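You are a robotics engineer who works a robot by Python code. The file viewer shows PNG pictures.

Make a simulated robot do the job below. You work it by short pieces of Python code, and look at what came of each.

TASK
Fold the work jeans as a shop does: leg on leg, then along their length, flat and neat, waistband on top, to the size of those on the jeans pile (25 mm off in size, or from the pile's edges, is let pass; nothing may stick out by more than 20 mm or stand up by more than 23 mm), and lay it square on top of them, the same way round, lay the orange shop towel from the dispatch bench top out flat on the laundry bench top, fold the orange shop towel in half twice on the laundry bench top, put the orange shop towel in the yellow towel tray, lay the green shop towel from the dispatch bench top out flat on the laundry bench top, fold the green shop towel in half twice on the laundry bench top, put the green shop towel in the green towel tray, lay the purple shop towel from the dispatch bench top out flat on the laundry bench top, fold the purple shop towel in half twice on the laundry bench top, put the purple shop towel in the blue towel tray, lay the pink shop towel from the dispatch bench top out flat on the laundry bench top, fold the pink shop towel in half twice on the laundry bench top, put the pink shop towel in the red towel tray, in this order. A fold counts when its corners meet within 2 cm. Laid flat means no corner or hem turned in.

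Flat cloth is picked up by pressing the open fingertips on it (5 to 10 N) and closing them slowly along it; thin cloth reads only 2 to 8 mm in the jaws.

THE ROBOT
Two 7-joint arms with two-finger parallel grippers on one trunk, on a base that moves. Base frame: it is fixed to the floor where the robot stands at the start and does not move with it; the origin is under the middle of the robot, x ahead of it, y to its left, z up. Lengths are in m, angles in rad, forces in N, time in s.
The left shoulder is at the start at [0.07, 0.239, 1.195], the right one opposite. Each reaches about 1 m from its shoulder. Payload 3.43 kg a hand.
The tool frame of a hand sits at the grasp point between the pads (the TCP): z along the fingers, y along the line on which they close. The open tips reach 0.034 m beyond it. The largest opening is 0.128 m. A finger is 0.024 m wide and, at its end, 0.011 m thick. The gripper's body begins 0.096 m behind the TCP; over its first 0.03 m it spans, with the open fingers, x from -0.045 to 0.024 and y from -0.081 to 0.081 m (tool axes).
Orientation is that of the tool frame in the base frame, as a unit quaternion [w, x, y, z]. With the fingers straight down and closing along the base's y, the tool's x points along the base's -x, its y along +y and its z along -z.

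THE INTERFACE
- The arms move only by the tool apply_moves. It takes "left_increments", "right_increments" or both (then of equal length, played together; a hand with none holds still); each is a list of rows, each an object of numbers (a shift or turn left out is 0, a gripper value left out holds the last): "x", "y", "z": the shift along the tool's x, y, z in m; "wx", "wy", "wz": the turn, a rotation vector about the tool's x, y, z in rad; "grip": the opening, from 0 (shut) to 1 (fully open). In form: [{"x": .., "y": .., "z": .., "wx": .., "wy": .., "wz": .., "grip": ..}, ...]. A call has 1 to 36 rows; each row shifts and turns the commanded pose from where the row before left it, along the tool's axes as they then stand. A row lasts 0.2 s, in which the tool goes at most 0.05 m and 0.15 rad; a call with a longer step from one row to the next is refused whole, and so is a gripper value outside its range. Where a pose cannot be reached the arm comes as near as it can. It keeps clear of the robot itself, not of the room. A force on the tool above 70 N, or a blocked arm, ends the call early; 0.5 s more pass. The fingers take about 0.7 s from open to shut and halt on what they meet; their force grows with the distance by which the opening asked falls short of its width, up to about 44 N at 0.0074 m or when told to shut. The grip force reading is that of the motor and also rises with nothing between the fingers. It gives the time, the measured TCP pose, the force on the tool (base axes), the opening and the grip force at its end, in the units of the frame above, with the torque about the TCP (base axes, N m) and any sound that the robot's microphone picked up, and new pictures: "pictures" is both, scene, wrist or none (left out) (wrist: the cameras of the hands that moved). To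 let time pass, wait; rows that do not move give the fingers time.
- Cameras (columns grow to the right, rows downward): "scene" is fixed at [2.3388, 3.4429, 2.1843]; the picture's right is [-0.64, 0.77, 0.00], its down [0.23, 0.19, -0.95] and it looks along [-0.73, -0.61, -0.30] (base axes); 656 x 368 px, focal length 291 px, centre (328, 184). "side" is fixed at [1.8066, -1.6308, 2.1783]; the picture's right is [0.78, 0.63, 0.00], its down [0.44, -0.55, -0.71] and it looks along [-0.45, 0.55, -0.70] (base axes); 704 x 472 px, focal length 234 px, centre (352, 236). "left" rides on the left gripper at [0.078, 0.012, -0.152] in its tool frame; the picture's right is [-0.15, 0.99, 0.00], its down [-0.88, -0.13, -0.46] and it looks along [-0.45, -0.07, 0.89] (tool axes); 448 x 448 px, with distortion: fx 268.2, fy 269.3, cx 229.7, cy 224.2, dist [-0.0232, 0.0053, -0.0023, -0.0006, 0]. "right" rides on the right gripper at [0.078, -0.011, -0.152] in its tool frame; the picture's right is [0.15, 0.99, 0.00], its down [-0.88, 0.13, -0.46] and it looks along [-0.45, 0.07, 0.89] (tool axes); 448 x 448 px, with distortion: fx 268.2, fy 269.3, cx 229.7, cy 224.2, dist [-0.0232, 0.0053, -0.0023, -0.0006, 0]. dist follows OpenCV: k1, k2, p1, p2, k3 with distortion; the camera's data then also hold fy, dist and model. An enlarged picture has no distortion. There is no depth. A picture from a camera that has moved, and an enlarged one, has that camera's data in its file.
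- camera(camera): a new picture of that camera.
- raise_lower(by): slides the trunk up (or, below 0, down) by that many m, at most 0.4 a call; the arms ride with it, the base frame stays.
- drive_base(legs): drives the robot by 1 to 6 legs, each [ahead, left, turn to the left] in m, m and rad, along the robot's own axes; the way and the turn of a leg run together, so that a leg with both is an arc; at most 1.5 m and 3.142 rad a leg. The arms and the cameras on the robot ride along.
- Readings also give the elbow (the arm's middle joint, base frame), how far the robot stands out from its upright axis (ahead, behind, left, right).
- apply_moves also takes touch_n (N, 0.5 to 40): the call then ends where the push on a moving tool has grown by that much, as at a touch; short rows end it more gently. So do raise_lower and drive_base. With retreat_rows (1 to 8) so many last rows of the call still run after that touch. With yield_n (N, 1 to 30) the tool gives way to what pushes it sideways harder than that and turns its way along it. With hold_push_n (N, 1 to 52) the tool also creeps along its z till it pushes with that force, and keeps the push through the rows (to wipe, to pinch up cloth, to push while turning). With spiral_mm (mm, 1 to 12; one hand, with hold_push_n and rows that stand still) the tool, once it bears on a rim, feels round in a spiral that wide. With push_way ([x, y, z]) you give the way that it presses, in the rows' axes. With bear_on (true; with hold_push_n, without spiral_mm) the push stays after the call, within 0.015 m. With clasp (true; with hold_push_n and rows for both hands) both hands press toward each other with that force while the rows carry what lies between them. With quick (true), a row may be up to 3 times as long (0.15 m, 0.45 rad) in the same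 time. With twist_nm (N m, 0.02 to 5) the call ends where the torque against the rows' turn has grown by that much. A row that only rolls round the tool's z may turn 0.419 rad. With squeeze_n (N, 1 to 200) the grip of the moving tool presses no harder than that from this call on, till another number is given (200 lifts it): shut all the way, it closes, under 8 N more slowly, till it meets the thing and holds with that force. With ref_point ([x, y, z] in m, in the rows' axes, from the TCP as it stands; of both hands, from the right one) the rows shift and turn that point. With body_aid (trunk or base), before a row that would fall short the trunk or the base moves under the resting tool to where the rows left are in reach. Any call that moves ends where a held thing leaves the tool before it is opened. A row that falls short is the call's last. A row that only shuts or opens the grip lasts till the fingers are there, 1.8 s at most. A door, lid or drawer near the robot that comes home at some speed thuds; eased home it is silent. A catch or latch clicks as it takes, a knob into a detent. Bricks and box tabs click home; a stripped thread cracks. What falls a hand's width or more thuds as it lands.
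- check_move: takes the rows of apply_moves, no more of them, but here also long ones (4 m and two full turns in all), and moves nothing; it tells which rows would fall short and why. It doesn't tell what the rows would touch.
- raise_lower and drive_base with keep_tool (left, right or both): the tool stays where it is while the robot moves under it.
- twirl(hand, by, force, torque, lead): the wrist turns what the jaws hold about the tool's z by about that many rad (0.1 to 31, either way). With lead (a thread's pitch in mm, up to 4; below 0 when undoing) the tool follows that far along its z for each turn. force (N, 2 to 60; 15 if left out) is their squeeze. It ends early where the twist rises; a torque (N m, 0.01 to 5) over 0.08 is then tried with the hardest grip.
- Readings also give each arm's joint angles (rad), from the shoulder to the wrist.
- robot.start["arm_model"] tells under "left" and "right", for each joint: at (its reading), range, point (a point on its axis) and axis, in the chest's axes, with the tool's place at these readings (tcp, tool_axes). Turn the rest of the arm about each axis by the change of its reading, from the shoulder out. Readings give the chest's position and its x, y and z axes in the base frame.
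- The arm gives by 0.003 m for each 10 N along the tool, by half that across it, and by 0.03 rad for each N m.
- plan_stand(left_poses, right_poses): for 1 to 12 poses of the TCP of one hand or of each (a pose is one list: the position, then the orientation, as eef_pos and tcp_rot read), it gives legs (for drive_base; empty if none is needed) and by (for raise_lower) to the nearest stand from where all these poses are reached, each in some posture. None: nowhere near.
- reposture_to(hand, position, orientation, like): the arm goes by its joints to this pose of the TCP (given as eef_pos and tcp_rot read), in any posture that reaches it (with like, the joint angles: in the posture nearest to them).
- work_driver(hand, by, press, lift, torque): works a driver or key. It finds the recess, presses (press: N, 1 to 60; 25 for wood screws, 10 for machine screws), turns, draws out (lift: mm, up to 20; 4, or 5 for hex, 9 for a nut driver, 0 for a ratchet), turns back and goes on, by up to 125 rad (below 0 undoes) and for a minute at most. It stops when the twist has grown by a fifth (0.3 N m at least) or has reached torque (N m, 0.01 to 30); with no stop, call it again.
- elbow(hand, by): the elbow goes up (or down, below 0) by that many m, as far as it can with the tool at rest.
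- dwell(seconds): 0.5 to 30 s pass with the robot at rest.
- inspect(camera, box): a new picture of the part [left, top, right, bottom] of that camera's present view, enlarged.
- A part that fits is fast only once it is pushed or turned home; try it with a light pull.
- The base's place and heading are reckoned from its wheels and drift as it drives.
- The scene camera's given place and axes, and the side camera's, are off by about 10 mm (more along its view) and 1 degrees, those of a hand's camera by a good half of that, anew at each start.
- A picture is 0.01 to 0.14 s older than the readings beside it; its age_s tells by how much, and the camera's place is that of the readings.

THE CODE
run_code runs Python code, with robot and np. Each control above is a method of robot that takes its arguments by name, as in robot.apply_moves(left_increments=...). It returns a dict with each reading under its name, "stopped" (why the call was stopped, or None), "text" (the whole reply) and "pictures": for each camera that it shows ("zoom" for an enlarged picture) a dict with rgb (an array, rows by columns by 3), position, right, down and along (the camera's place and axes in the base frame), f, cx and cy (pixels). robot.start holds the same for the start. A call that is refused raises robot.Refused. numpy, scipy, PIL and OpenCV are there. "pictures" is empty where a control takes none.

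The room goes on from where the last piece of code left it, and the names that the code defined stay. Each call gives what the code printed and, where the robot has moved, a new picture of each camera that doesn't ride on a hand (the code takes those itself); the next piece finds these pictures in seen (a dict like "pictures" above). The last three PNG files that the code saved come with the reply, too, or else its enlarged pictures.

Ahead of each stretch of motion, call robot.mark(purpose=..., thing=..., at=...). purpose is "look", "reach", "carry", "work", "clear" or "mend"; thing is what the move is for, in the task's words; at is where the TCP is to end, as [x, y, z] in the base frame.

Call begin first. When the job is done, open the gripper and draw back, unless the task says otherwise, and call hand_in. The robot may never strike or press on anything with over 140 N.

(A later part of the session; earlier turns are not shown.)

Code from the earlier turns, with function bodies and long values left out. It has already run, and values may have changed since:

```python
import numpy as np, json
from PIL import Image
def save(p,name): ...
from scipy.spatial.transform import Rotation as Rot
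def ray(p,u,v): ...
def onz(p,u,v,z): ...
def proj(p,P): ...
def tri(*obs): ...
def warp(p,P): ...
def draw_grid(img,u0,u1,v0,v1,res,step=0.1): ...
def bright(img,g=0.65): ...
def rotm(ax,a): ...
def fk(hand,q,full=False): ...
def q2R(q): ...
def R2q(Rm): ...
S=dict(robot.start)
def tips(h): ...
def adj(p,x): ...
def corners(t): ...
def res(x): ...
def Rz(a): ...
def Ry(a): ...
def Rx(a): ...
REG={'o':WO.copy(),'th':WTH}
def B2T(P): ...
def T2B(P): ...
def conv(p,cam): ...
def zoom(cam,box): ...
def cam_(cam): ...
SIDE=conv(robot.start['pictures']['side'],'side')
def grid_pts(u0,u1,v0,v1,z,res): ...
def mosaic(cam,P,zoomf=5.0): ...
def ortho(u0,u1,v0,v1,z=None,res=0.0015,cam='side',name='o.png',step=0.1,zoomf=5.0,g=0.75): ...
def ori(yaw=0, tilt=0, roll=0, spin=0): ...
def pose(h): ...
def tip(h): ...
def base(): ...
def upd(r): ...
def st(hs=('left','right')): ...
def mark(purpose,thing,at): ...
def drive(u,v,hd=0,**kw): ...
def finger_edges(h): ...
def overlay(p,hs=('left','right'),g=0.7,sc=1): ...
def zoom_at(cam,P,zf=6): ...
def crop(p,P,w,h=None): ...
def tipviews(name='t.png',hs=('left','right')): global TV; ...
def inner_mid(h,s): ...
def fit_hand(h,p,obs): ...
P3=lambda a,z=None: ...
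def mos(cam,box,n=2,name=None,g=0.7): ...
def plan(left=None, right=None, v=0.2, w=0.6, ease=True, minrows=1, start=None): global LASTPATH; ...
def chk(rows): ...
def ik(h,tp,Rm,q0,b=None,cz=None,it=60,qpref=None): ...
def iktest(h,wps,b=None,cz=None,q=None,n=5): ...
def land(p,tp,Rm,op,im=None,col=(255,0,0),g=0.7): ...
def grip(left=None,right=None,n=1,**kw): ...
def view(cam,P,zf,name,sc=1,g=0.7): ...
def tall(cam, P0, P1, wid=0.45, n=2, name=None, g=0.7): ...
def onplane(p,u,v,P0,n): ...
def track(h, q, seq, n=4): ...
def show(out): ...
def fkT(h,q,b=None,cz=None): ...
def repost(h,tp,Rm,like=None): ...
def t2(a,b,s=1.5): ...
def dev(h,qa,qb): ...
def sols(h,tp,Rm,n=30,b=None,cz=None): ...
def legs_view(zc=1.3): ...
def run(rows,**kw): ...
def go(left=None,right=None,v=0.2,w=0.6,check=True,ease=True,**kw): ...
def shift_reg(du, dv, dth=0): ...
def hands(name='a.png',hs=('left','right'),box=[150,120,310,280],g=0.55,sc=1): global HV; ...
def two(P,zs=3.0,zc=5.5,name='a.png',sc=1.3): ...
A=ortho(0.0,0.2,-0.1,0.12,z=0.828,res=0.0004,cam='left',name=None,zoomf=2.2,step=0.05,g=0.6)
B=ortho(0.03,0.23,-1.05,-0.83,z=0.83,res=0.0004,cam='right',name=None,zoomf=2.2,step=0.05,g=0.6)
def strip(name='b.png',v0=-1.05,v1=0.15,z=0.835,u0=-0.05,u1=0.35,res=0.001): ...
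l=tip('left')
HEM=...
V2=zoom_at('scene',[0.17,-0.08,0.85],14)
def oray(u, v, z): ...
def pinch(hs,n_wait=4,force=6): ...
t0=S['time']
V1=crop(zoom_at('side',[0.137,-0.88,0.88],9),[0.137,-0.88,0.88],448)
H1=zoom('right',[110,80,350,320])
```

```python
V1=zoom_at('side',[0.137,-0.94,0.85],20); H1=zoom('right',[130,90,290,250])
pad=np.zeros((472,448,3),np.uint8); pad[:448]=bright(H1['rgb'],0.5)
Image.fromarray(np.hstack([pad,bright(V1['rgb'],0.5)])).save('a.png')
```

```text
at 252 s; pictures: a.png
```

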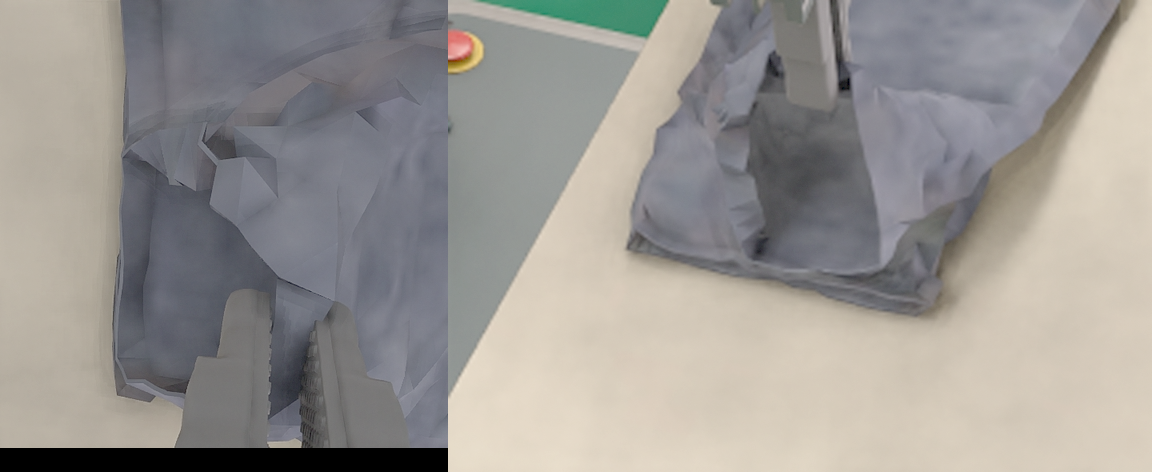

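```python
mark('mend','work jeans',[0.138,-0.94,0.86])
go(right=[([0.138,-0.935,0.865],ori(0,0,7)),([0.138,-0.942,0.831],),([0.138,-0.942,0.829],None,0.055),([0.14,-0.942,0.88],),([0.2,-0.95,0.95],ori(0,0),0.06)],v=[0.1,0.06,0.05,0.1,0.15]); st(['right'])
V1=zoom_at('side',[0.137,-0.9,0.84],16); H1=zoom('right',[110,0,370,260])
pad=np.zeros((472,448,3),np.uint8); pad[:448]=bright(H1['rgb'],0.5)
Image.fromarray(np.hstack([pad,bright(V1['rgb'],0.5)])).save('a.png')
```

```text
right tip [ 0.198 -0.953  0.947] z [ 0.  0. -1.] y [0. 1. 0.] F [-0.2 -0.8 -0.8] open 0.0591 gf 0.0 q [1.05, 1.27, -1.38, 1.87, 1.33, -1.32, 0.62] elb [-0.09 -1.11  1.31]
base [-0.299 -0.477  0.006] chest z 1.3817 t 256.9
at 257 s; pictures: scene, side, a.png
```

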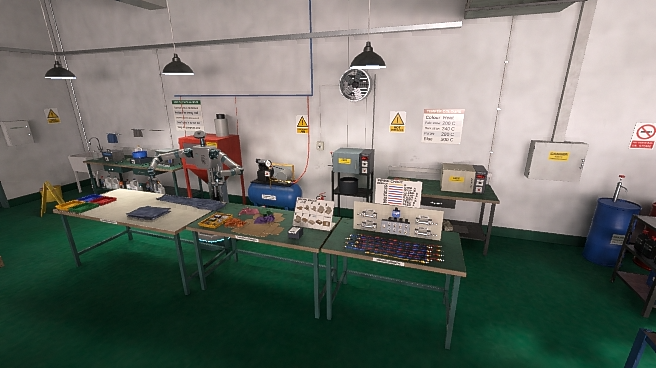

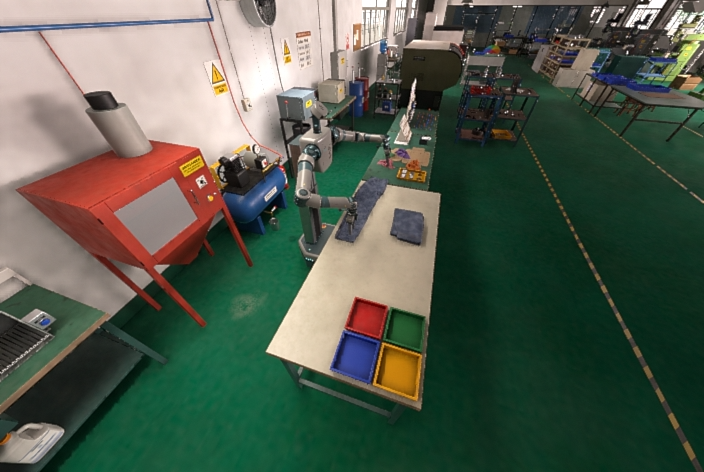

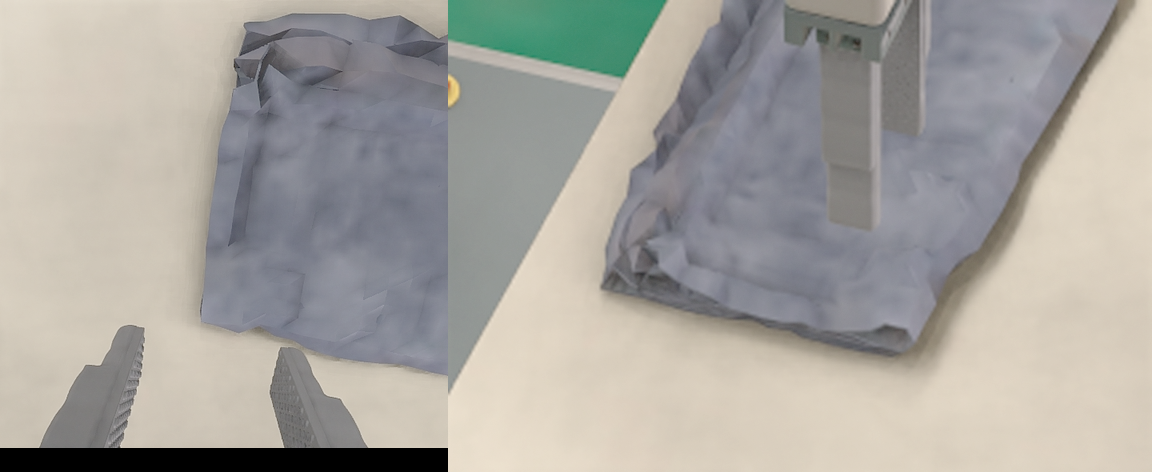

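```python
def rows_from(poses,grips=None):
    # poses: list of (tip,R), the first is the start
    rows=[]
    for i in range(len(poses)-1):
        (a,Ra),(b,Rb)=poses[i],poses[i+1]; d=Ra.T@((np.array(b)-0.034*Rb[:,2])-(np.array(a)-0.034*Ra[:,2])); rv=Rot.from_matrix(Ra.T@Rb).as_rotvec()
        r=dict(x=float(d[0]),y=float(d[1]),z=float(d[2]),wx=float(rv[0]),wy=float(rv[1]),wz=float(rv[2]))
        if grips is not None and grips[i] is not None: r['grip']=float(grips[i]/0.128)
        rows.append(r)
    return rows
def sweep_poses(A,Rflat,side,ds,th):
    # A: inner fingertip's inner edge; side: +1 if the inner finger is the tool's +y one
    out=[]
    for d in ds:
        t=np.arcsin(min(th/(d+0.011),0.2)); Rm=Rflat@Rx(-side*t)
        if (Rm[:,1]*side)[2]<0: Rm=Rflat@Rx(side*t)
        out.append((np.array(A)-side*Rm[:,1]*d/2,Rm))
    return out
ds=[0.065,0.053,0.041,0.03,0.019,0.009]
SP=sweep_poses([0.138,-0.903,0.826],ori(0),1,ds,0.0052)
for p,Rm in SP: print(np.round(p,4),np.round(Rm[:,1],3))
mark('reach','work jeans',[0.138,-0.935,0.86])
go(right=[(SP[0][0]+[0,0,0.04],SP[0][1],0.065),(SP[0][0]+[0,0,0.003],)],v=[0.15,0.08])
r=run({'right':[dict() for _ in range(4)]},hold_push_n=9); st(['right']); print(S['right_moment'],Rz(-REG['th'])@np.array(S['right_moment']))
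hands('a.png',['right'],box=[130,100,330,300])
```

```text
[ 0.138  -0.9354  0.8238] [0.    0.998 0.068]
[ 0.138  -0.9294  0.8238] [0.    0.997 0.081]
[ 0.138  -0.9234  0.824 ] [0.    0.995 0.1  ]
[ 0.138  -0.9179  0.8241] [0.    0.992 0.127]
[ 0.138  -0.9124  0.8244] [0.    0.985 0.173]
[ 0.138  -0.9074  0.8251] [0.   0.98 0.2 ]
right tip [ 0.139 -0.932  0.823] z [-0.    0.07 -1.  ] y [0.   1.   0.07] F [-2.1 -1.3 11.4] open 0.0654 gf 0.1 q [0.84, 1.25, -1.5, 1.83, 1.21, -1.0, 0.67] elb [-0.1  -1.11  1.27]
base [-0.299 -0.477  0.006] chest z 1.3814 t 259.9
[0.02, 0.05, 0.04] [0.03626298 0.03981202 0.04      ]
at 260 s; pictures: scene, side, a.png
```

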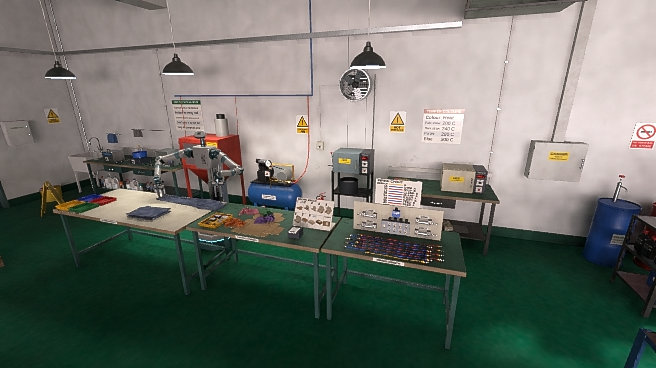

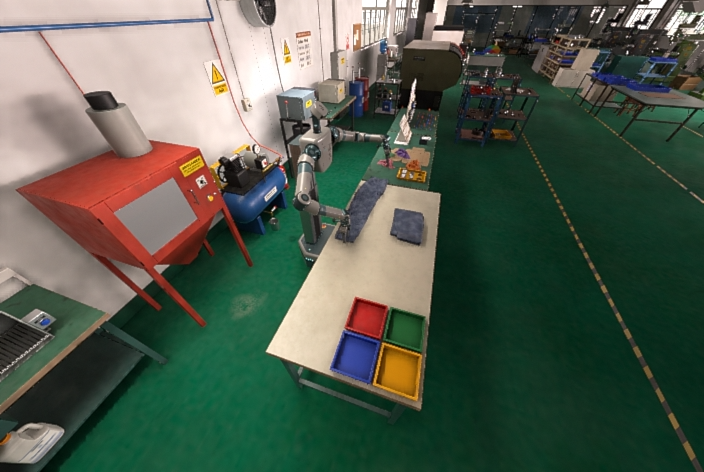

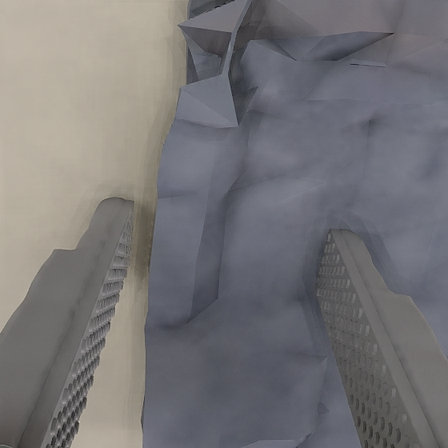

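```python
rows=rows_from(SP,ds[1:])+[dict(grip=0.0),dict()]
t0=S['time']; r=run({'right':rows},hold_push_n=9); st(['right']); print(S['time']-t0)
A0=zoom('right',[130,100,330,300])
mark('work','work jeans',[0.137,-0.88,0.93])
p=tip('right'); go(right=[(p+[0,0,0.03],),(p+[0,0.02,0.075],)],v=[0.06,0.1]); st(['right'])
V1=crop(zoom_at('side',[0.137,-0.9,0.86],13),[0.137,-0.9,0.86],448); H1=zoom('right',[110,80,350,320])
Image.fromarray(np.hstack([bright(A0['rgb'],0.55),bright(H1['rgb'],0.55),bright(V1['rgb'],0.55)])).save('a.png')
```

```text
right tip [ 0.141 -0.904  0.827] z [ 0.01  0.2  -0.98] y [-0.    0.98  0.2 ] F [1.3 1.  9. ] open 0.0089 gf 44.5 q [0.82, 1.25, -1.47, 1.82, 1.36, -0.92, 0.56] elb [-0.11 -1.11  1.27]
base [-0.299 -0.477  0.007] chest z 1.3813 t 261.8
1.900000000000034
right tip [ 0.137 -0.883  0.898] z [ 0.    0.2  -0.98] y [0.   0.98 0.2 ] F [ 0.4 -0.8 -0.2] open 0.0087 gf 43.7 q [0.9, 1.31, -1.41, 1.99, 1.37, -1.06, 0.66] elb [-0.11 -1.12  1.3 ]
base [-0.299 -0.477  0.006] chest z 1.3819 t 263.5
at 263 s; pictures: scene, side, a.png
```

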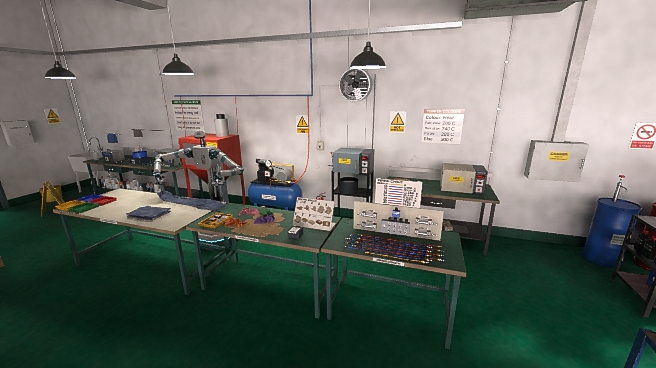

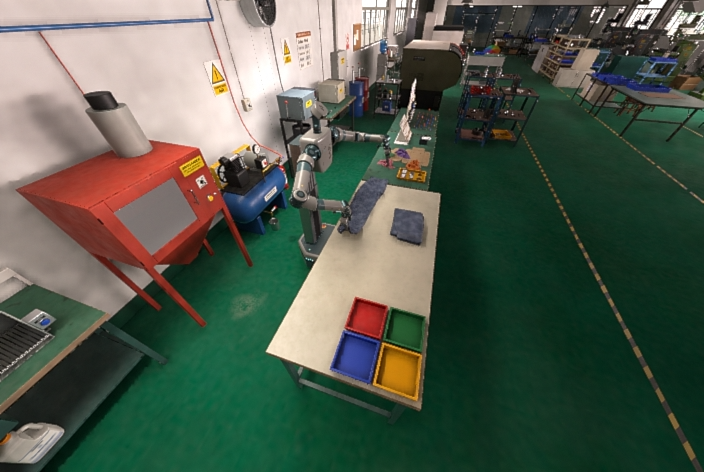

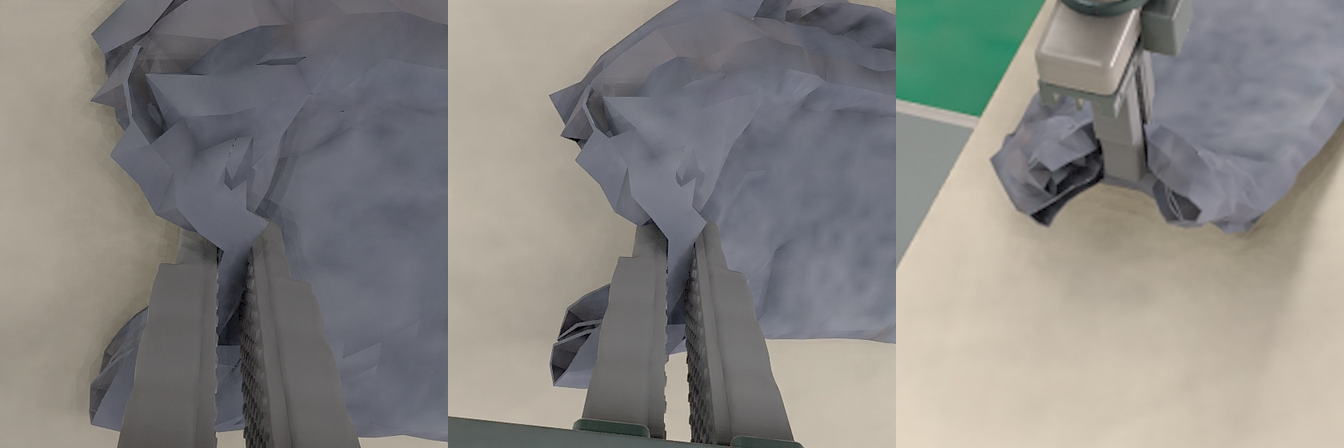

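```python
mark('work','work jeans',[0.143,-0.47,0.885])
go(right=[([0.138,-0.83,0.965],ori(0,0,8)),([0.14,-0.75,1.01],ori(0,0,-5)),([0.142,-0.65,1.01],ori(0,0,-25)),([0.143,-0.56,0.955],ori(0,0,-42)),([0.144,-0.512,0.895],ori(0,0,-52)),([0.144,-0.497,0.862],ori(0,0,-54))],v=0.15); st(['right'])
strip(v0=-0.85); view('scene',[0.15,-0.55,0.85],12,'a.png',1.3,0.6);
```

```text
right tip [ 0.144 -0.499  0.861] z [ 0.   -0.81 -0.59] y [-0.    0.59 -0.81] F [ 0.7 -1.  -1.2] open 0.0078 gf 39.8 q [1.21, -0.32, -2.24, 1.18, 1.51, -1.88, 1.65] elb [ 0.14 -0.55  1.22]
base [-0.299 -0.477  0.006] chest z 1.3813 t 268.5
at 269 s; pictures: scene, side, b.png, a.png
```

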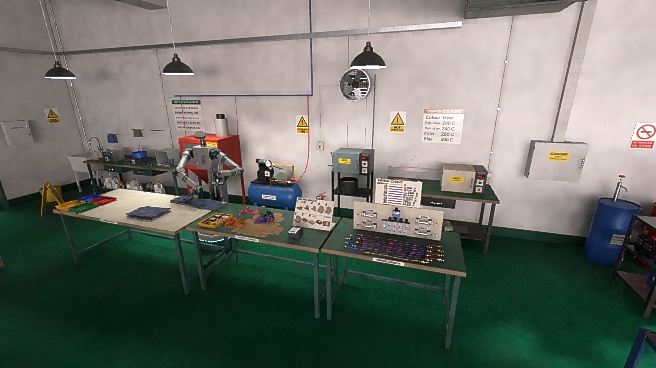

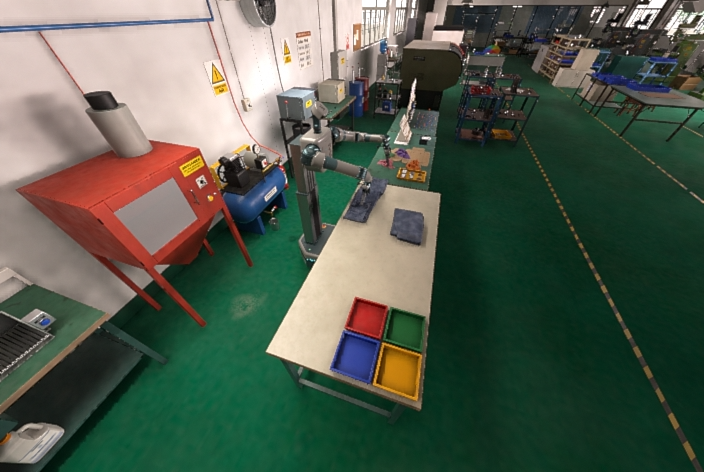

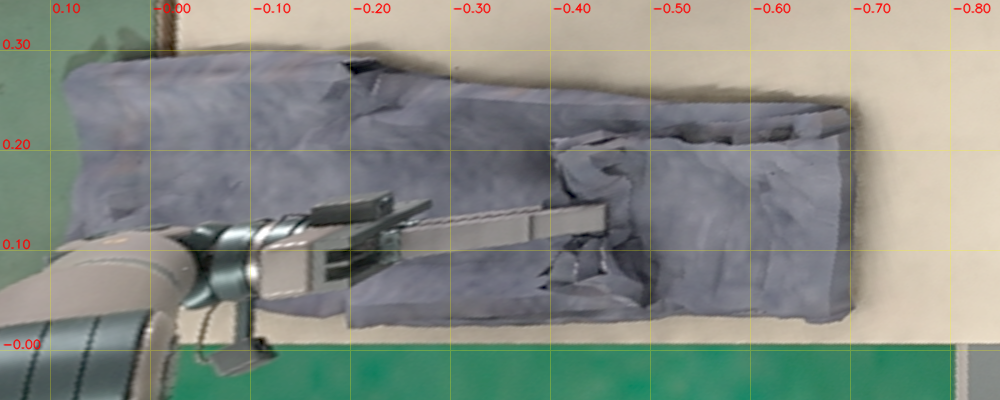

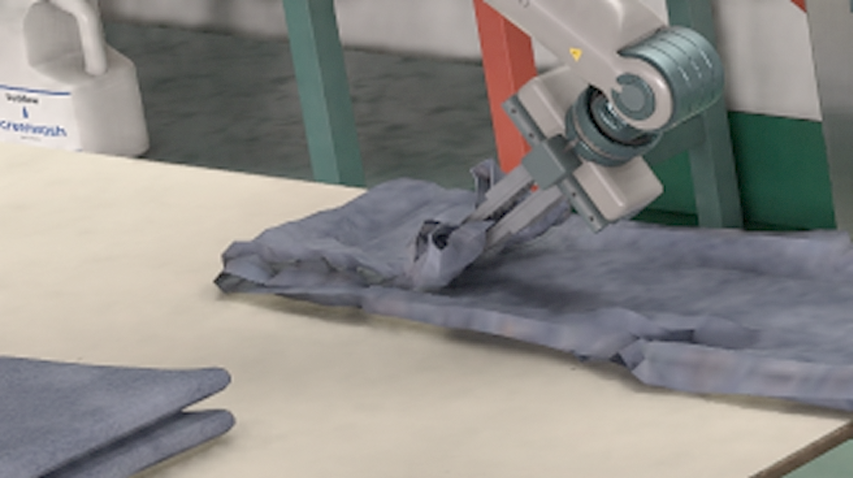

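```python
go(right=[([0.146,-0.477,0.852],)],v=0.06)
mark('clear','work jeans',[0.15,-0.4,0.98])
p=tip('right')
go(right=[(p+[0,0.003,0.008],None,0.035),(p+[0,0.06,0.02],None,0.04),(p+[0,0.085,0.07],ori(0,0,-40),0.045),([0.15,-0.42,0.98],ori(0,0,-10),0.05)],v=[0.02,0.08,0.15,0.2]); st(['right'])
strip(v0=-0.85); view('scene',[0.15,-0.55,0.85],12,'a.png',1.3,0.6); hands('c.png',['right'],box=[0,0,340,340],sc=1.5)
```

```text
Traceback (most recent call last):
  File "code82", line 5, in <module>
    go(right=[(p+[0,0.003,0.008],None,0.035),(p+[0,0.06,0.02],None,0.04),(p+[0,0.085,0.07],ori(0,0,-40),0.045),([0.15,-0.42,0.98],ori(0,0,-10),0.05)],v=[0.02,0.08,0.15,0.2]); st(['right'])
    ~~^^^^^^^^^^^^^^^^^^^^^^^^^^^^^^^^^^^^^^^^^^^^^^^^^^^^^^^^^^^^^^^^^^^^^^^^^^^^^^^^^^^^^^^^^^^^^^^^^^^^^^^^^^^^^^^^^^^^^^^^^^^^^^^^^^^^^^^^^^^^^^^^^^^^^^^^^^^^^^^^^^^^^^^
  File "code55", line 26, in go
    if not c.startswith('every'): raise RuntimeError(c)
                                  ^^^^^^^^^^^^^^^^^^^^^
RuntimeError: right hand would fall short: row 5, 6 (row 5: the arm would meet the robot's body; short by 0.005 m and 0.0 rad; another posture of the arm reaches the last pose; with body_aid the robot looks for a place from which the rows are in reach)
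at 270 s; pictures: scene, side
```

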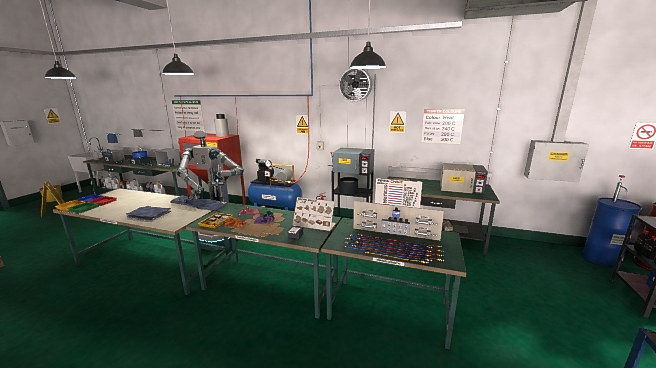

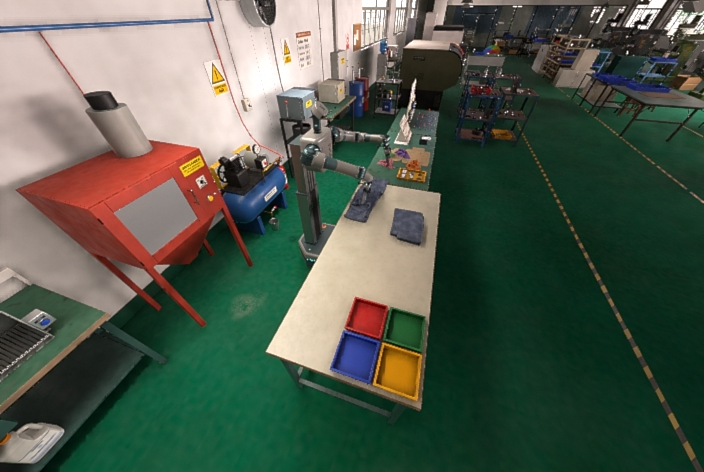

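```python
p=tip('right')
go(right=[(p+[0,0.003,0.008],None,0.035),(p+[0,0.06,0.018],ori(0,0,-42),0.04),(p+[0,0.08,0.065],ori(0,0,-30),0.045),([0.15,-0.43,0.98],ori(0,0,-5),0.05)],v=[0.02,0.08,0.15,0.2]); st(['right'])
strip(v0=-0.85); view('scene',[0.15,-0.55,0.85],12,'a.png',1.3,0.6); hands('c.png',['right'],box=[0,0,340,340],sc=1.5)
```

```text
right tip [ 0.15  -0.429  0.981] z [-0.   -0.09 -1.  ] y [-0.    1.   -0.09] F [-0.5  0.6 -0.1] open 0.0495 gf 0.1 q [1.46, 0.12, -1.82, 1.9, 1.4, -1.45, 1.82] elb [ 0.2  -0.73  1.33]
base [-0.299 -0.477  0.006] chest z 1.3817 t 272.9
at 273 s; pictures: scene, side, b.png, a.png, c.png
```

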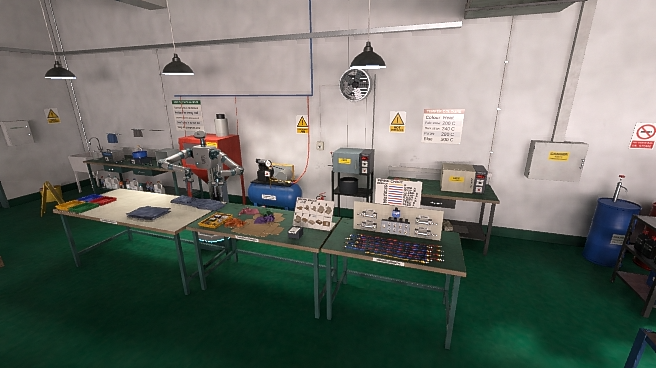

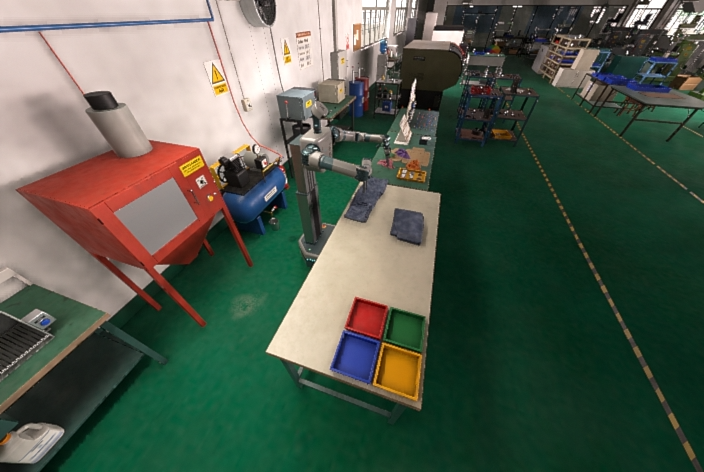

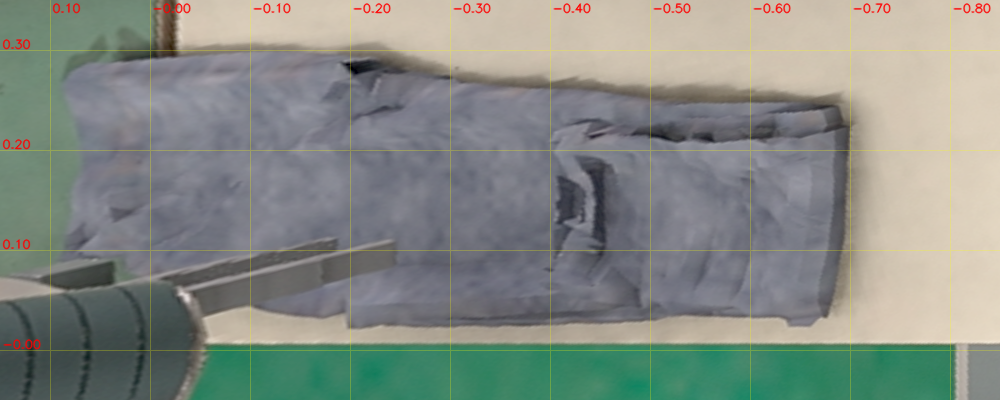

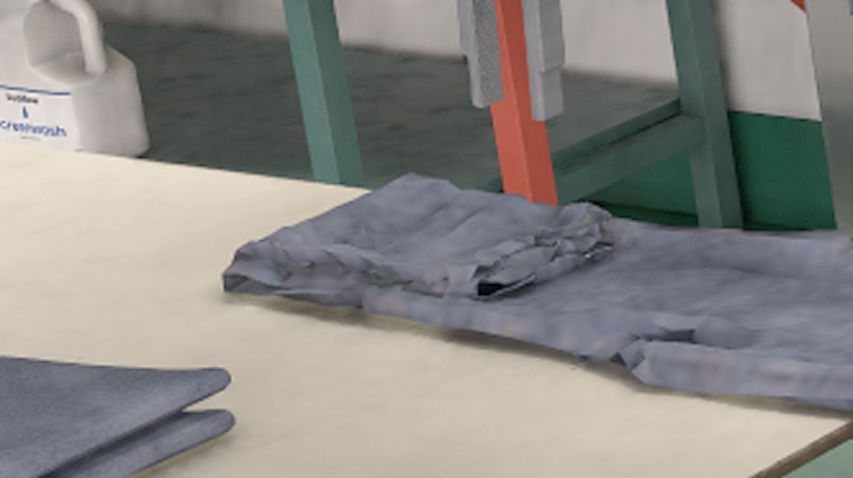

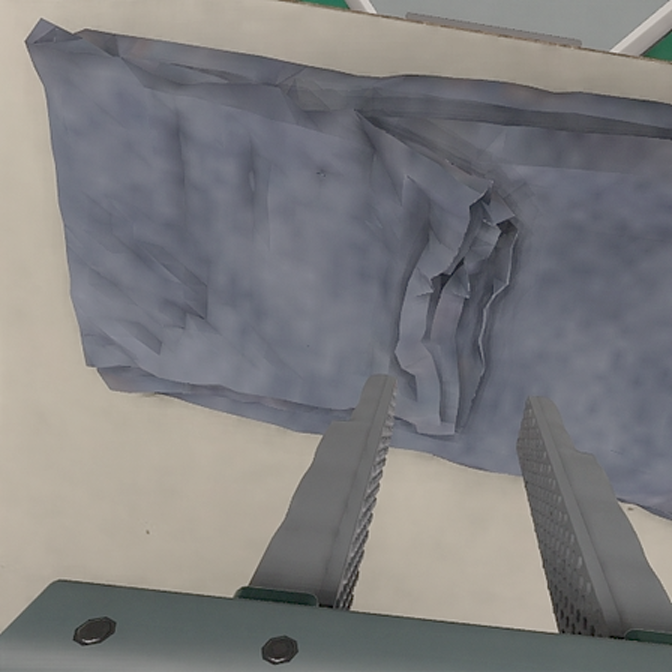

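```python
V2=zoom_at('scene',[0.15,-0.55,0.85],12); H1=HV['right']
for n_,a,b in (('fold near',(42,20),(413,174)),('fold far top',(86,362),(237,248)),('fold far low',(105,388),(223,275)),('hem near',(490,180),(590,203)),('hem near2',(517,222),(611,218)),('hem far',(455,433),(480,290)),('hem mid',(397,350),(515,243))):
    X,e=tri((H1,a[0]/1.5,a[1]/1.5),(V2,b[0]/1.3,b[1]/1.3)); print(n_,np.round(X,3),e)
V1=zoom_at('side',[0.14,-0.58,0.84],14); Image.fromarray(bright(V1['rgb'],0.55)).save('a.png')
```

```text
fold near [ 0.032 -0.677  0.854] [0.0026, 0.0026]
fold far top [ 0.217 -0.684  0.853] [0.0011, 0.0011]
fold far low [ 0.24  -0.681  0.839] [0.0012, 0.0012]
hem near [ 0.073 -0.44   0.87 ] [0.0071, 0.0071]
hem near2 [ 0.086 -0.417  0.863] [0.0002, 0.0002]
hem far [ 0.222 -0.43   0.848] [0.001, 0.001]
hem mid [ 0.159 -0.464  0.864] [0.0116, 0.0116]
at 273 s; pictures: a.png
```

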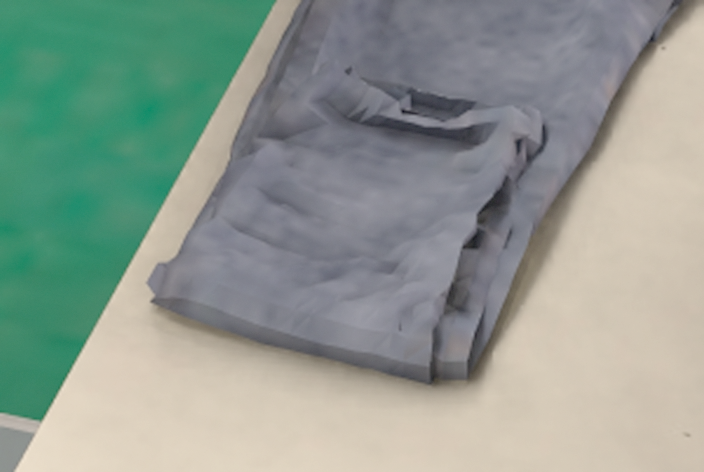

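```python
mark('work','work jeans',[0.135,-0.4,0.87])
go(right=[([0.135,-0.525,0.90],ori(85,-15),0.055),([0.135,-0.505,0.843],ori(88,-20)),([0.135,-0.47,0.837],),([0.135,-0.41,0.835],),([0.14,-0.385,0.88],),([0.19,-0.30,0.95],ori(0,0),0.065)],v=[0.2,0.1,0.07,0.07,0.12,0.2],w=0.72); st(['right'])
strip(v0=-0.85); view('scene',[0.15,-0.55,0.85],12,'a.png',1.3,0.6);
```

```text
right tip [ 0.191 -0.301  0.95 ] z [-0.   -0.01 -1.  ] y [ 0.    1.   -0.01] F [0.5 1.2 0.2] open 0.0638 gf 0.0 q [1.38, -0.12, -1.78, 1.49, 1.39, -1.37, 1.66] elb [ 0.18 -0.63  1.3 ]
base [-0.299 -0.477  0.006] chest z 1.3806 t 280.3
at 280 s; pictures: scene, side, b.png, a.png
```

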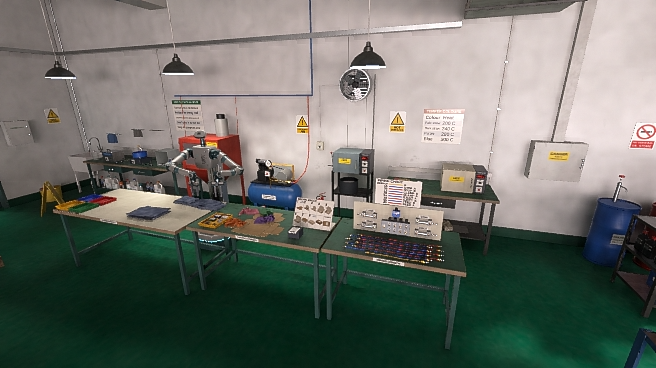

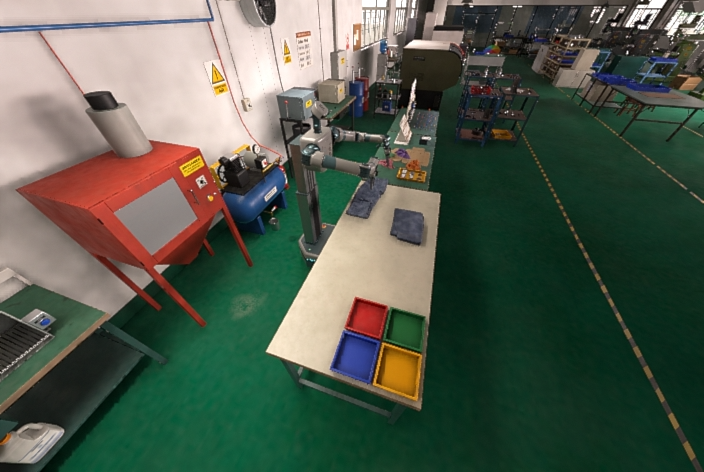

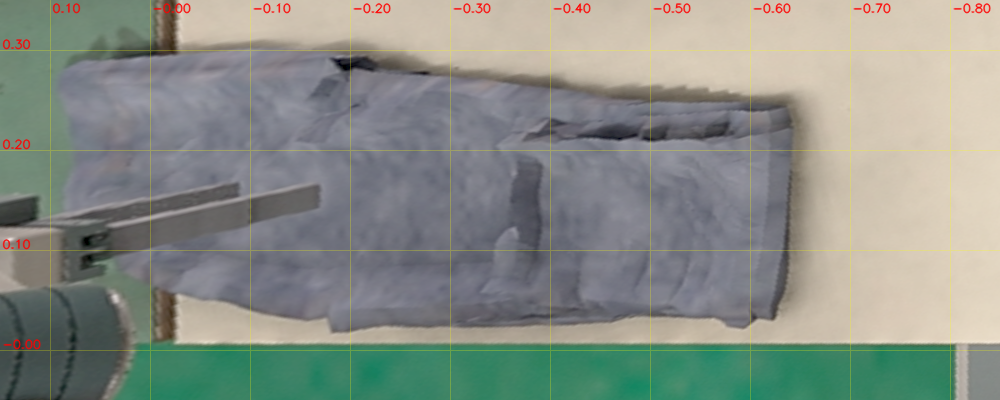

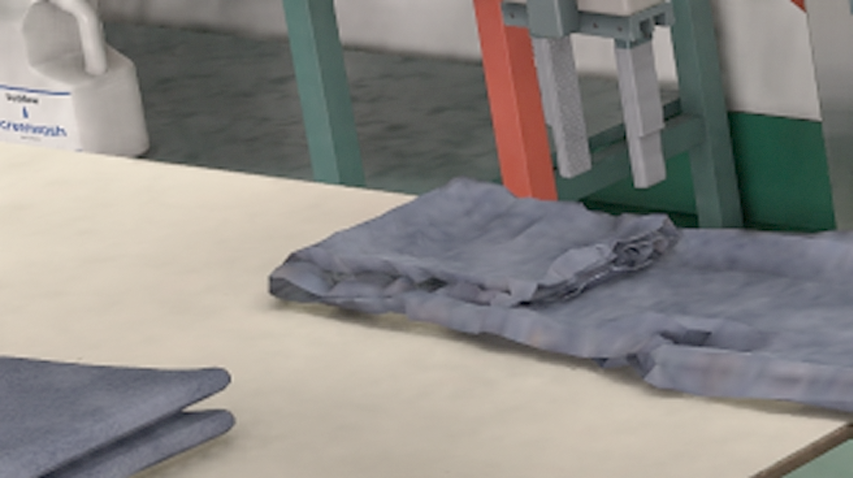

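```python
V1=zoom_at('side',[0.14,-0.42,0.84],10); V2=zoom_at('scene',[0.22,-0.42,0.84],20); pad=np.zeros((472,656,3),np.uint8); pad[:368]=bright(V2['rgb'],0.55)
Image.fromarray(np.hstack([bright(V1['rgb'],0.55),pad])).save('a.png'); hands('c.png',['right'],box=[0,0,400,400],sc=2)
```

```text
at 280 s; pictures: a.png, c.png
```

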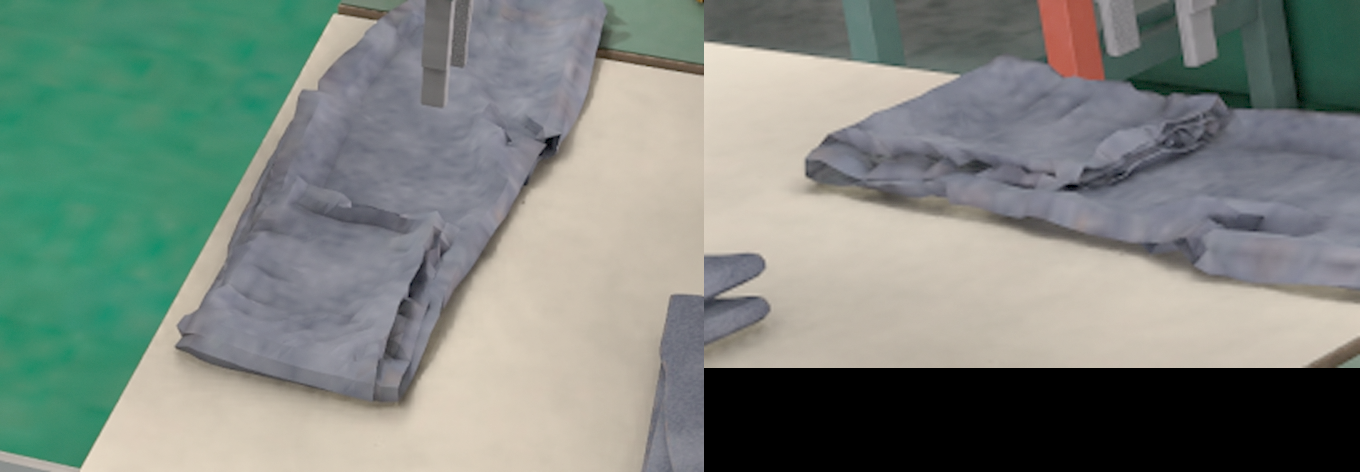

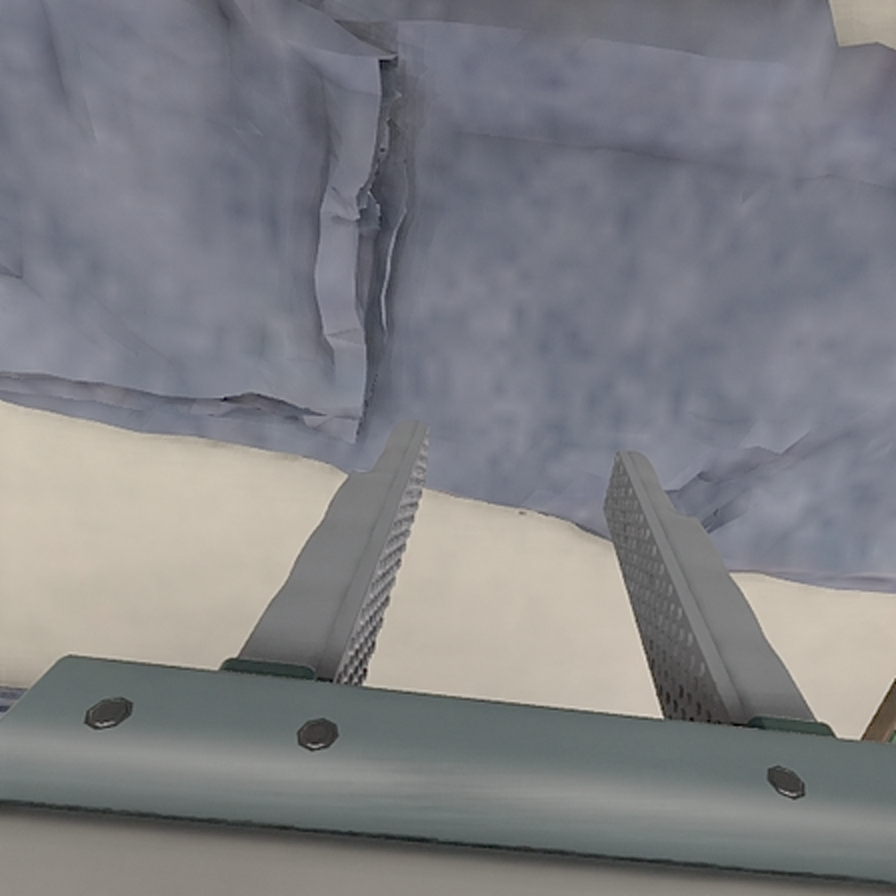

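```python
mark('reach','work jeans',[0.19,0.06,0.96])
drive(-0.30,-0.66,0)
go(left=[([0.19,0.05,0.93],ori(0,0,-4),0.065)],right=[([0.14,-0.575,0.91],ori(80,0),0.08)],v=0.2,w=0.7); st()
A=ortho(0.06,0.32,-0.06,0.13,z=0.835,res=0.0004,cam='left',name=None,zoomf=2.2,step=0.05,g=0.6)
B=ortho(0.06,0.32,-0.06,0.13,z=0.835,res=0.0004,cam='side',name=None,zoomf=6,step=0.05,g=0.6)
Image.fromarray(np.hstack([A,B])).save('a.png'); tipviews()
```

```text
Traceback (most recent call last):
  File "code87", line 4, in <module>
    go(left=[([0.19,0.05,0.93],ori(0,0,-4),0.065)],right=[([0.14,-0.575,0.91],ori(80,0),0.08)],v=0.2,w=0.7); st()
    ~~^^^^^^^^^^^^^^^^^^^^^^^^^^^^^^^^^^^^^^^^^^^^^^^^^^^^^^^^^^^^^^^^^^^^^^^^^^^^^^^^^^^^^^^^^^^^^^^^^^^^^
  File "code55", line 26, in go
    if not c.startswith('every'): raise RuntimeError(c)
                                  ^^^^^^^^^^^^^^^^^^^^^
RuntimeError: left hand would fall short: row 9, 10, 11, 12 (row 9: joint 7 at its end (1 is at the shoulder); short by 0.013 m and 0.035 rad; another posture of the arm reaches the last pose; with body_aid the robot looks for a place from which the rows are in reach)
at 282 s; pictures: scene, side
```

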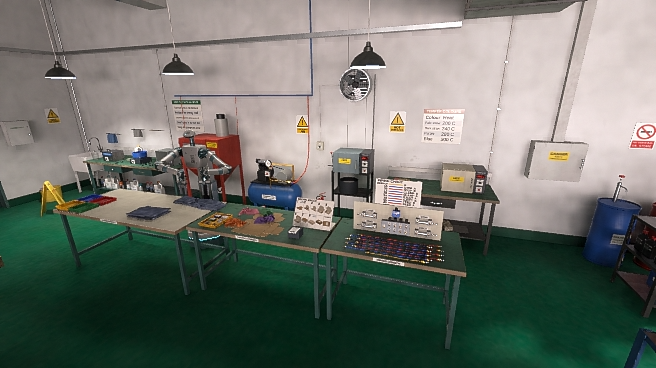

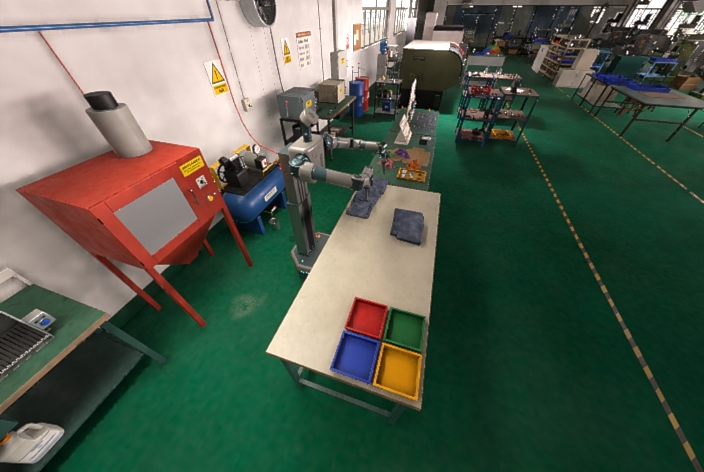

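```python
go(left=[([0.22,0.0,0.97],ori(95,0)),([0.19,0.05,0.93],ori(0,0,-4,-180),0.065)],right=[([0.165,-0.53,0.935],ori(40,0)),([0.14,-0.575,0.91],ori(80,0),0.08)],v=0.2,w=0.73); st()
A=ortho(0.06,0.32,-0.06,0.13,z=0.835,res=0.0004,cam='left',name=None,zoomf=2.2,step=0.05,g=0.6)
B=ortho(0.06,0.32,-0.06,0.13,z=0.835,res=0.0004,cam='side',name=None,zoomf=6,step=0.05,g=0.6)
Image.fromarray(np.hstack([A,B])).save('a.png'); tipviews()
```

```text
left tip [0.19  0.049 0.93 ] z [ 0.   -0.07 -1.  ] y [ 0.   -1.    0.07] F [-0.5  0.6  0.4] open 0.0643 gf 0.1 q [0.32, 0.96, 0.08, 1.25, -2.2, 1.77, -0.3] elb [-0.13 -0.06  1.16]
right tip [ 0.14  -0.575  0.91 ] z [ 0. -0. -1.] y [-0.98  0.17 -0.  ] F [-0.4 -1.3 -0.1] open 0.0792 gf 0.0 q [1.42, 0.06, -1.96, 1.83, 1.3, -1.23, 0.45] elb [ 0.19 -0.88  1.3 ]
base [-0.301 -0.652 -0.004] chest z 1.3814 t 287.7
at 288 s; pictures: scene, side, a.png, t.png
```

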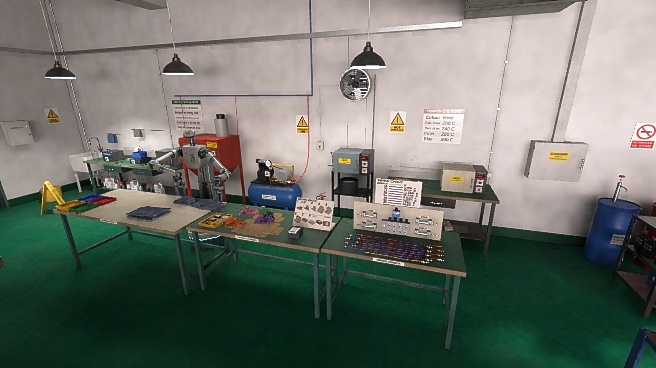

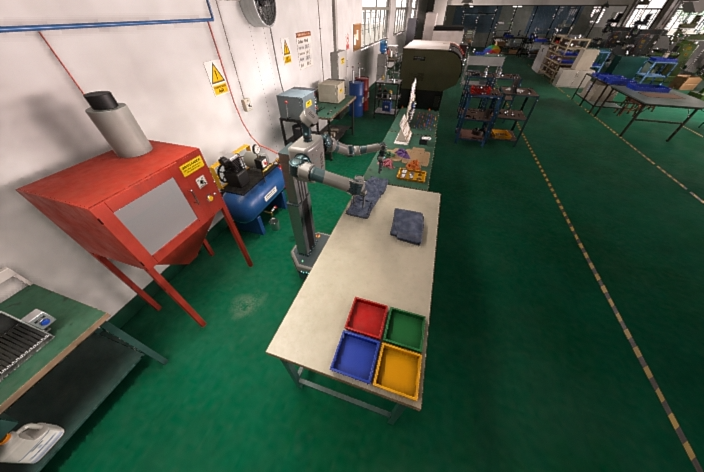

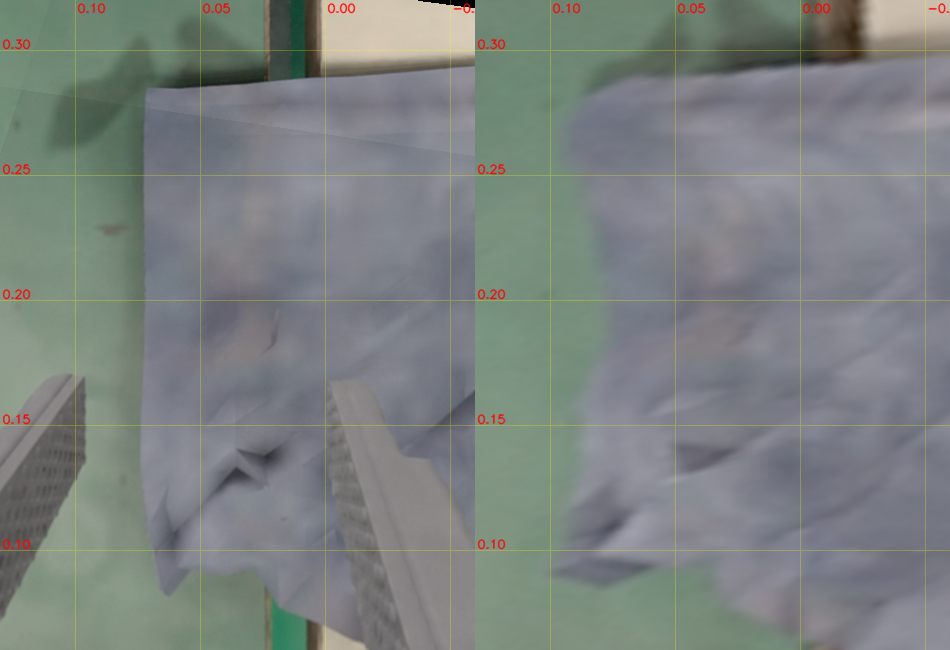

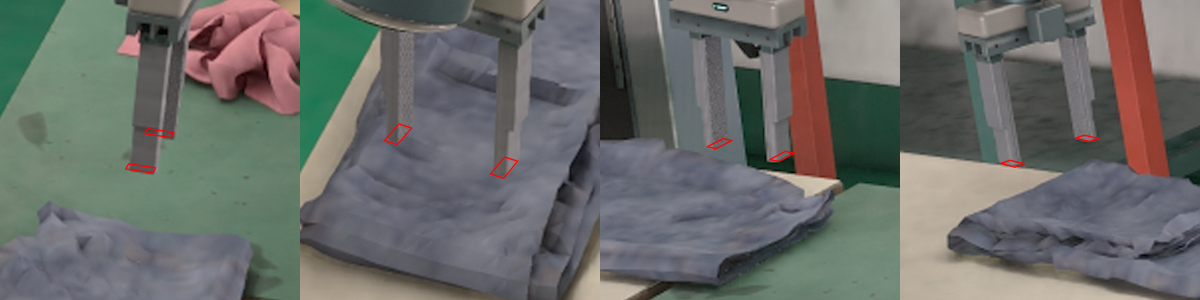

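```python
ds=[0.05,0.04,0.03,0.019,0.009]
SP=sweep_poses([0.19,0.036,0.827],ori(0,0,0,-180),1,ds,0.0052)
mark('reach','work jeans',[0.19,0.06,0.86])
go(left=[(SP[0][0]+[0,0,0.045],SP[0][1],0.05),(SP[0][0]+[0,0,0.004],)],right=[([0.14,-0.575,0.88],),([0.14,-0.575,0.838],)],v=[0.15,0.08])
r=run({'left':[dict() for _ in range(4)],'right':[dict() for _ in range(4)]},hold_push_n=9); st(); print(Rz(-REG['th'])@np.array(S['left_moment']))
rows=rows_from(SP,ds[1:])+[dict(grip=0.0),dict()]
r=run({'left':rows},hold_push_n=9); st(['left'])
A0=zoom('left',[130,100,330,300])
mark('work','work jeans',[0.19,0.09,0.89])
p=tip('left'); go(left=[(p+[0,0.003,0.025],),(p+[0,0.04,0.04],)],v=[0.05,0.06]); st()
V2=crop(zoom_at('scene',[0.19,0.06,0.85],16),[0.19,0.06,0.85],448,368); H1=zoom('left',[110,80,350,320]); pad=np.zeros((448,448,3),np.uint8); pad[:368]=bright(V2['rgb'],0.55)
Image.fromarray(np.hstack([bright(A0['rgb'],0.55),bright(H1['rgb'],0.55),pad])).save('a.png'); strip(v0=-0.8,v1=0.2);
```

```text
left tip [0.19  0.061 0.825] z [-0.   -0.09 -1.  ] y [ 0.   -1.    0.09] F [-0.2  1.4  8.8] open 0.0504 gf 0.0 q [0.37, 0.88, -0.01, 0.95, -2.26, 1.55, -0.46] elb [-0.1  -0.08  1.14]
right tip [ 0.14  -0.573  0.832] z [ 0. -0. -1.] y [-0.99  0.17 -0.  ] F [-0.6 -0.2  5.6] open 0.0792 gf 0.2 q [1.3, 0.03, -2.04, 1.69, 1.21, -1.15, 0.41] elb [ 0.18 -0.87  1.25]
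base [-0.301 -0.652 -0.004] chest z 1.3828 t 290.4
[-0.21069207  0.03617806 -0.03      ]
left tip [0.191 0.042 0.827] z [-0.   -0.2  -0.98] y [ 0.   -0.98  0.2 ] F [-0.6  2.5  7.1] open 0.0112 gf 40.8 q [0.4, 0.87, -0.0, 0.89, -2.18, 1.6, -0.51] elb [-0.09 -0.09  1.14]
base [-0.301 -0.652 -0.004] chest z 1.3827 t 292.0
left tip [0.191 0.079 0.863] z [-0.   -0.21 -0.98] y [ 0.   -0.98  0.21] F [ 0.   0.  -0.6] open 0.0108 gf 40.2 q [0.51, 0.92, -0.05, 0.77, -2.17, 1.63, -0.59] elb [-0.08 -0.08  1.17]
right tip [ 0.141 -0.572  0.832] z [ 0.   -0.01 -1.  ] y [-0.99  0.17 -0.  ] F [-0.7 -1.5  6.1] open 0.0792 gf 0.3 q [1.3, 0.03, -2.04, 1.69, 1.21, -1.15, 0.41] elb [ 0.18 -0.87  1.25]
base [-0.301 -0.652 -0.004] chest z 1.382 t 293.9
at 294 s; pictures: scene, side, a.png, b.png
```

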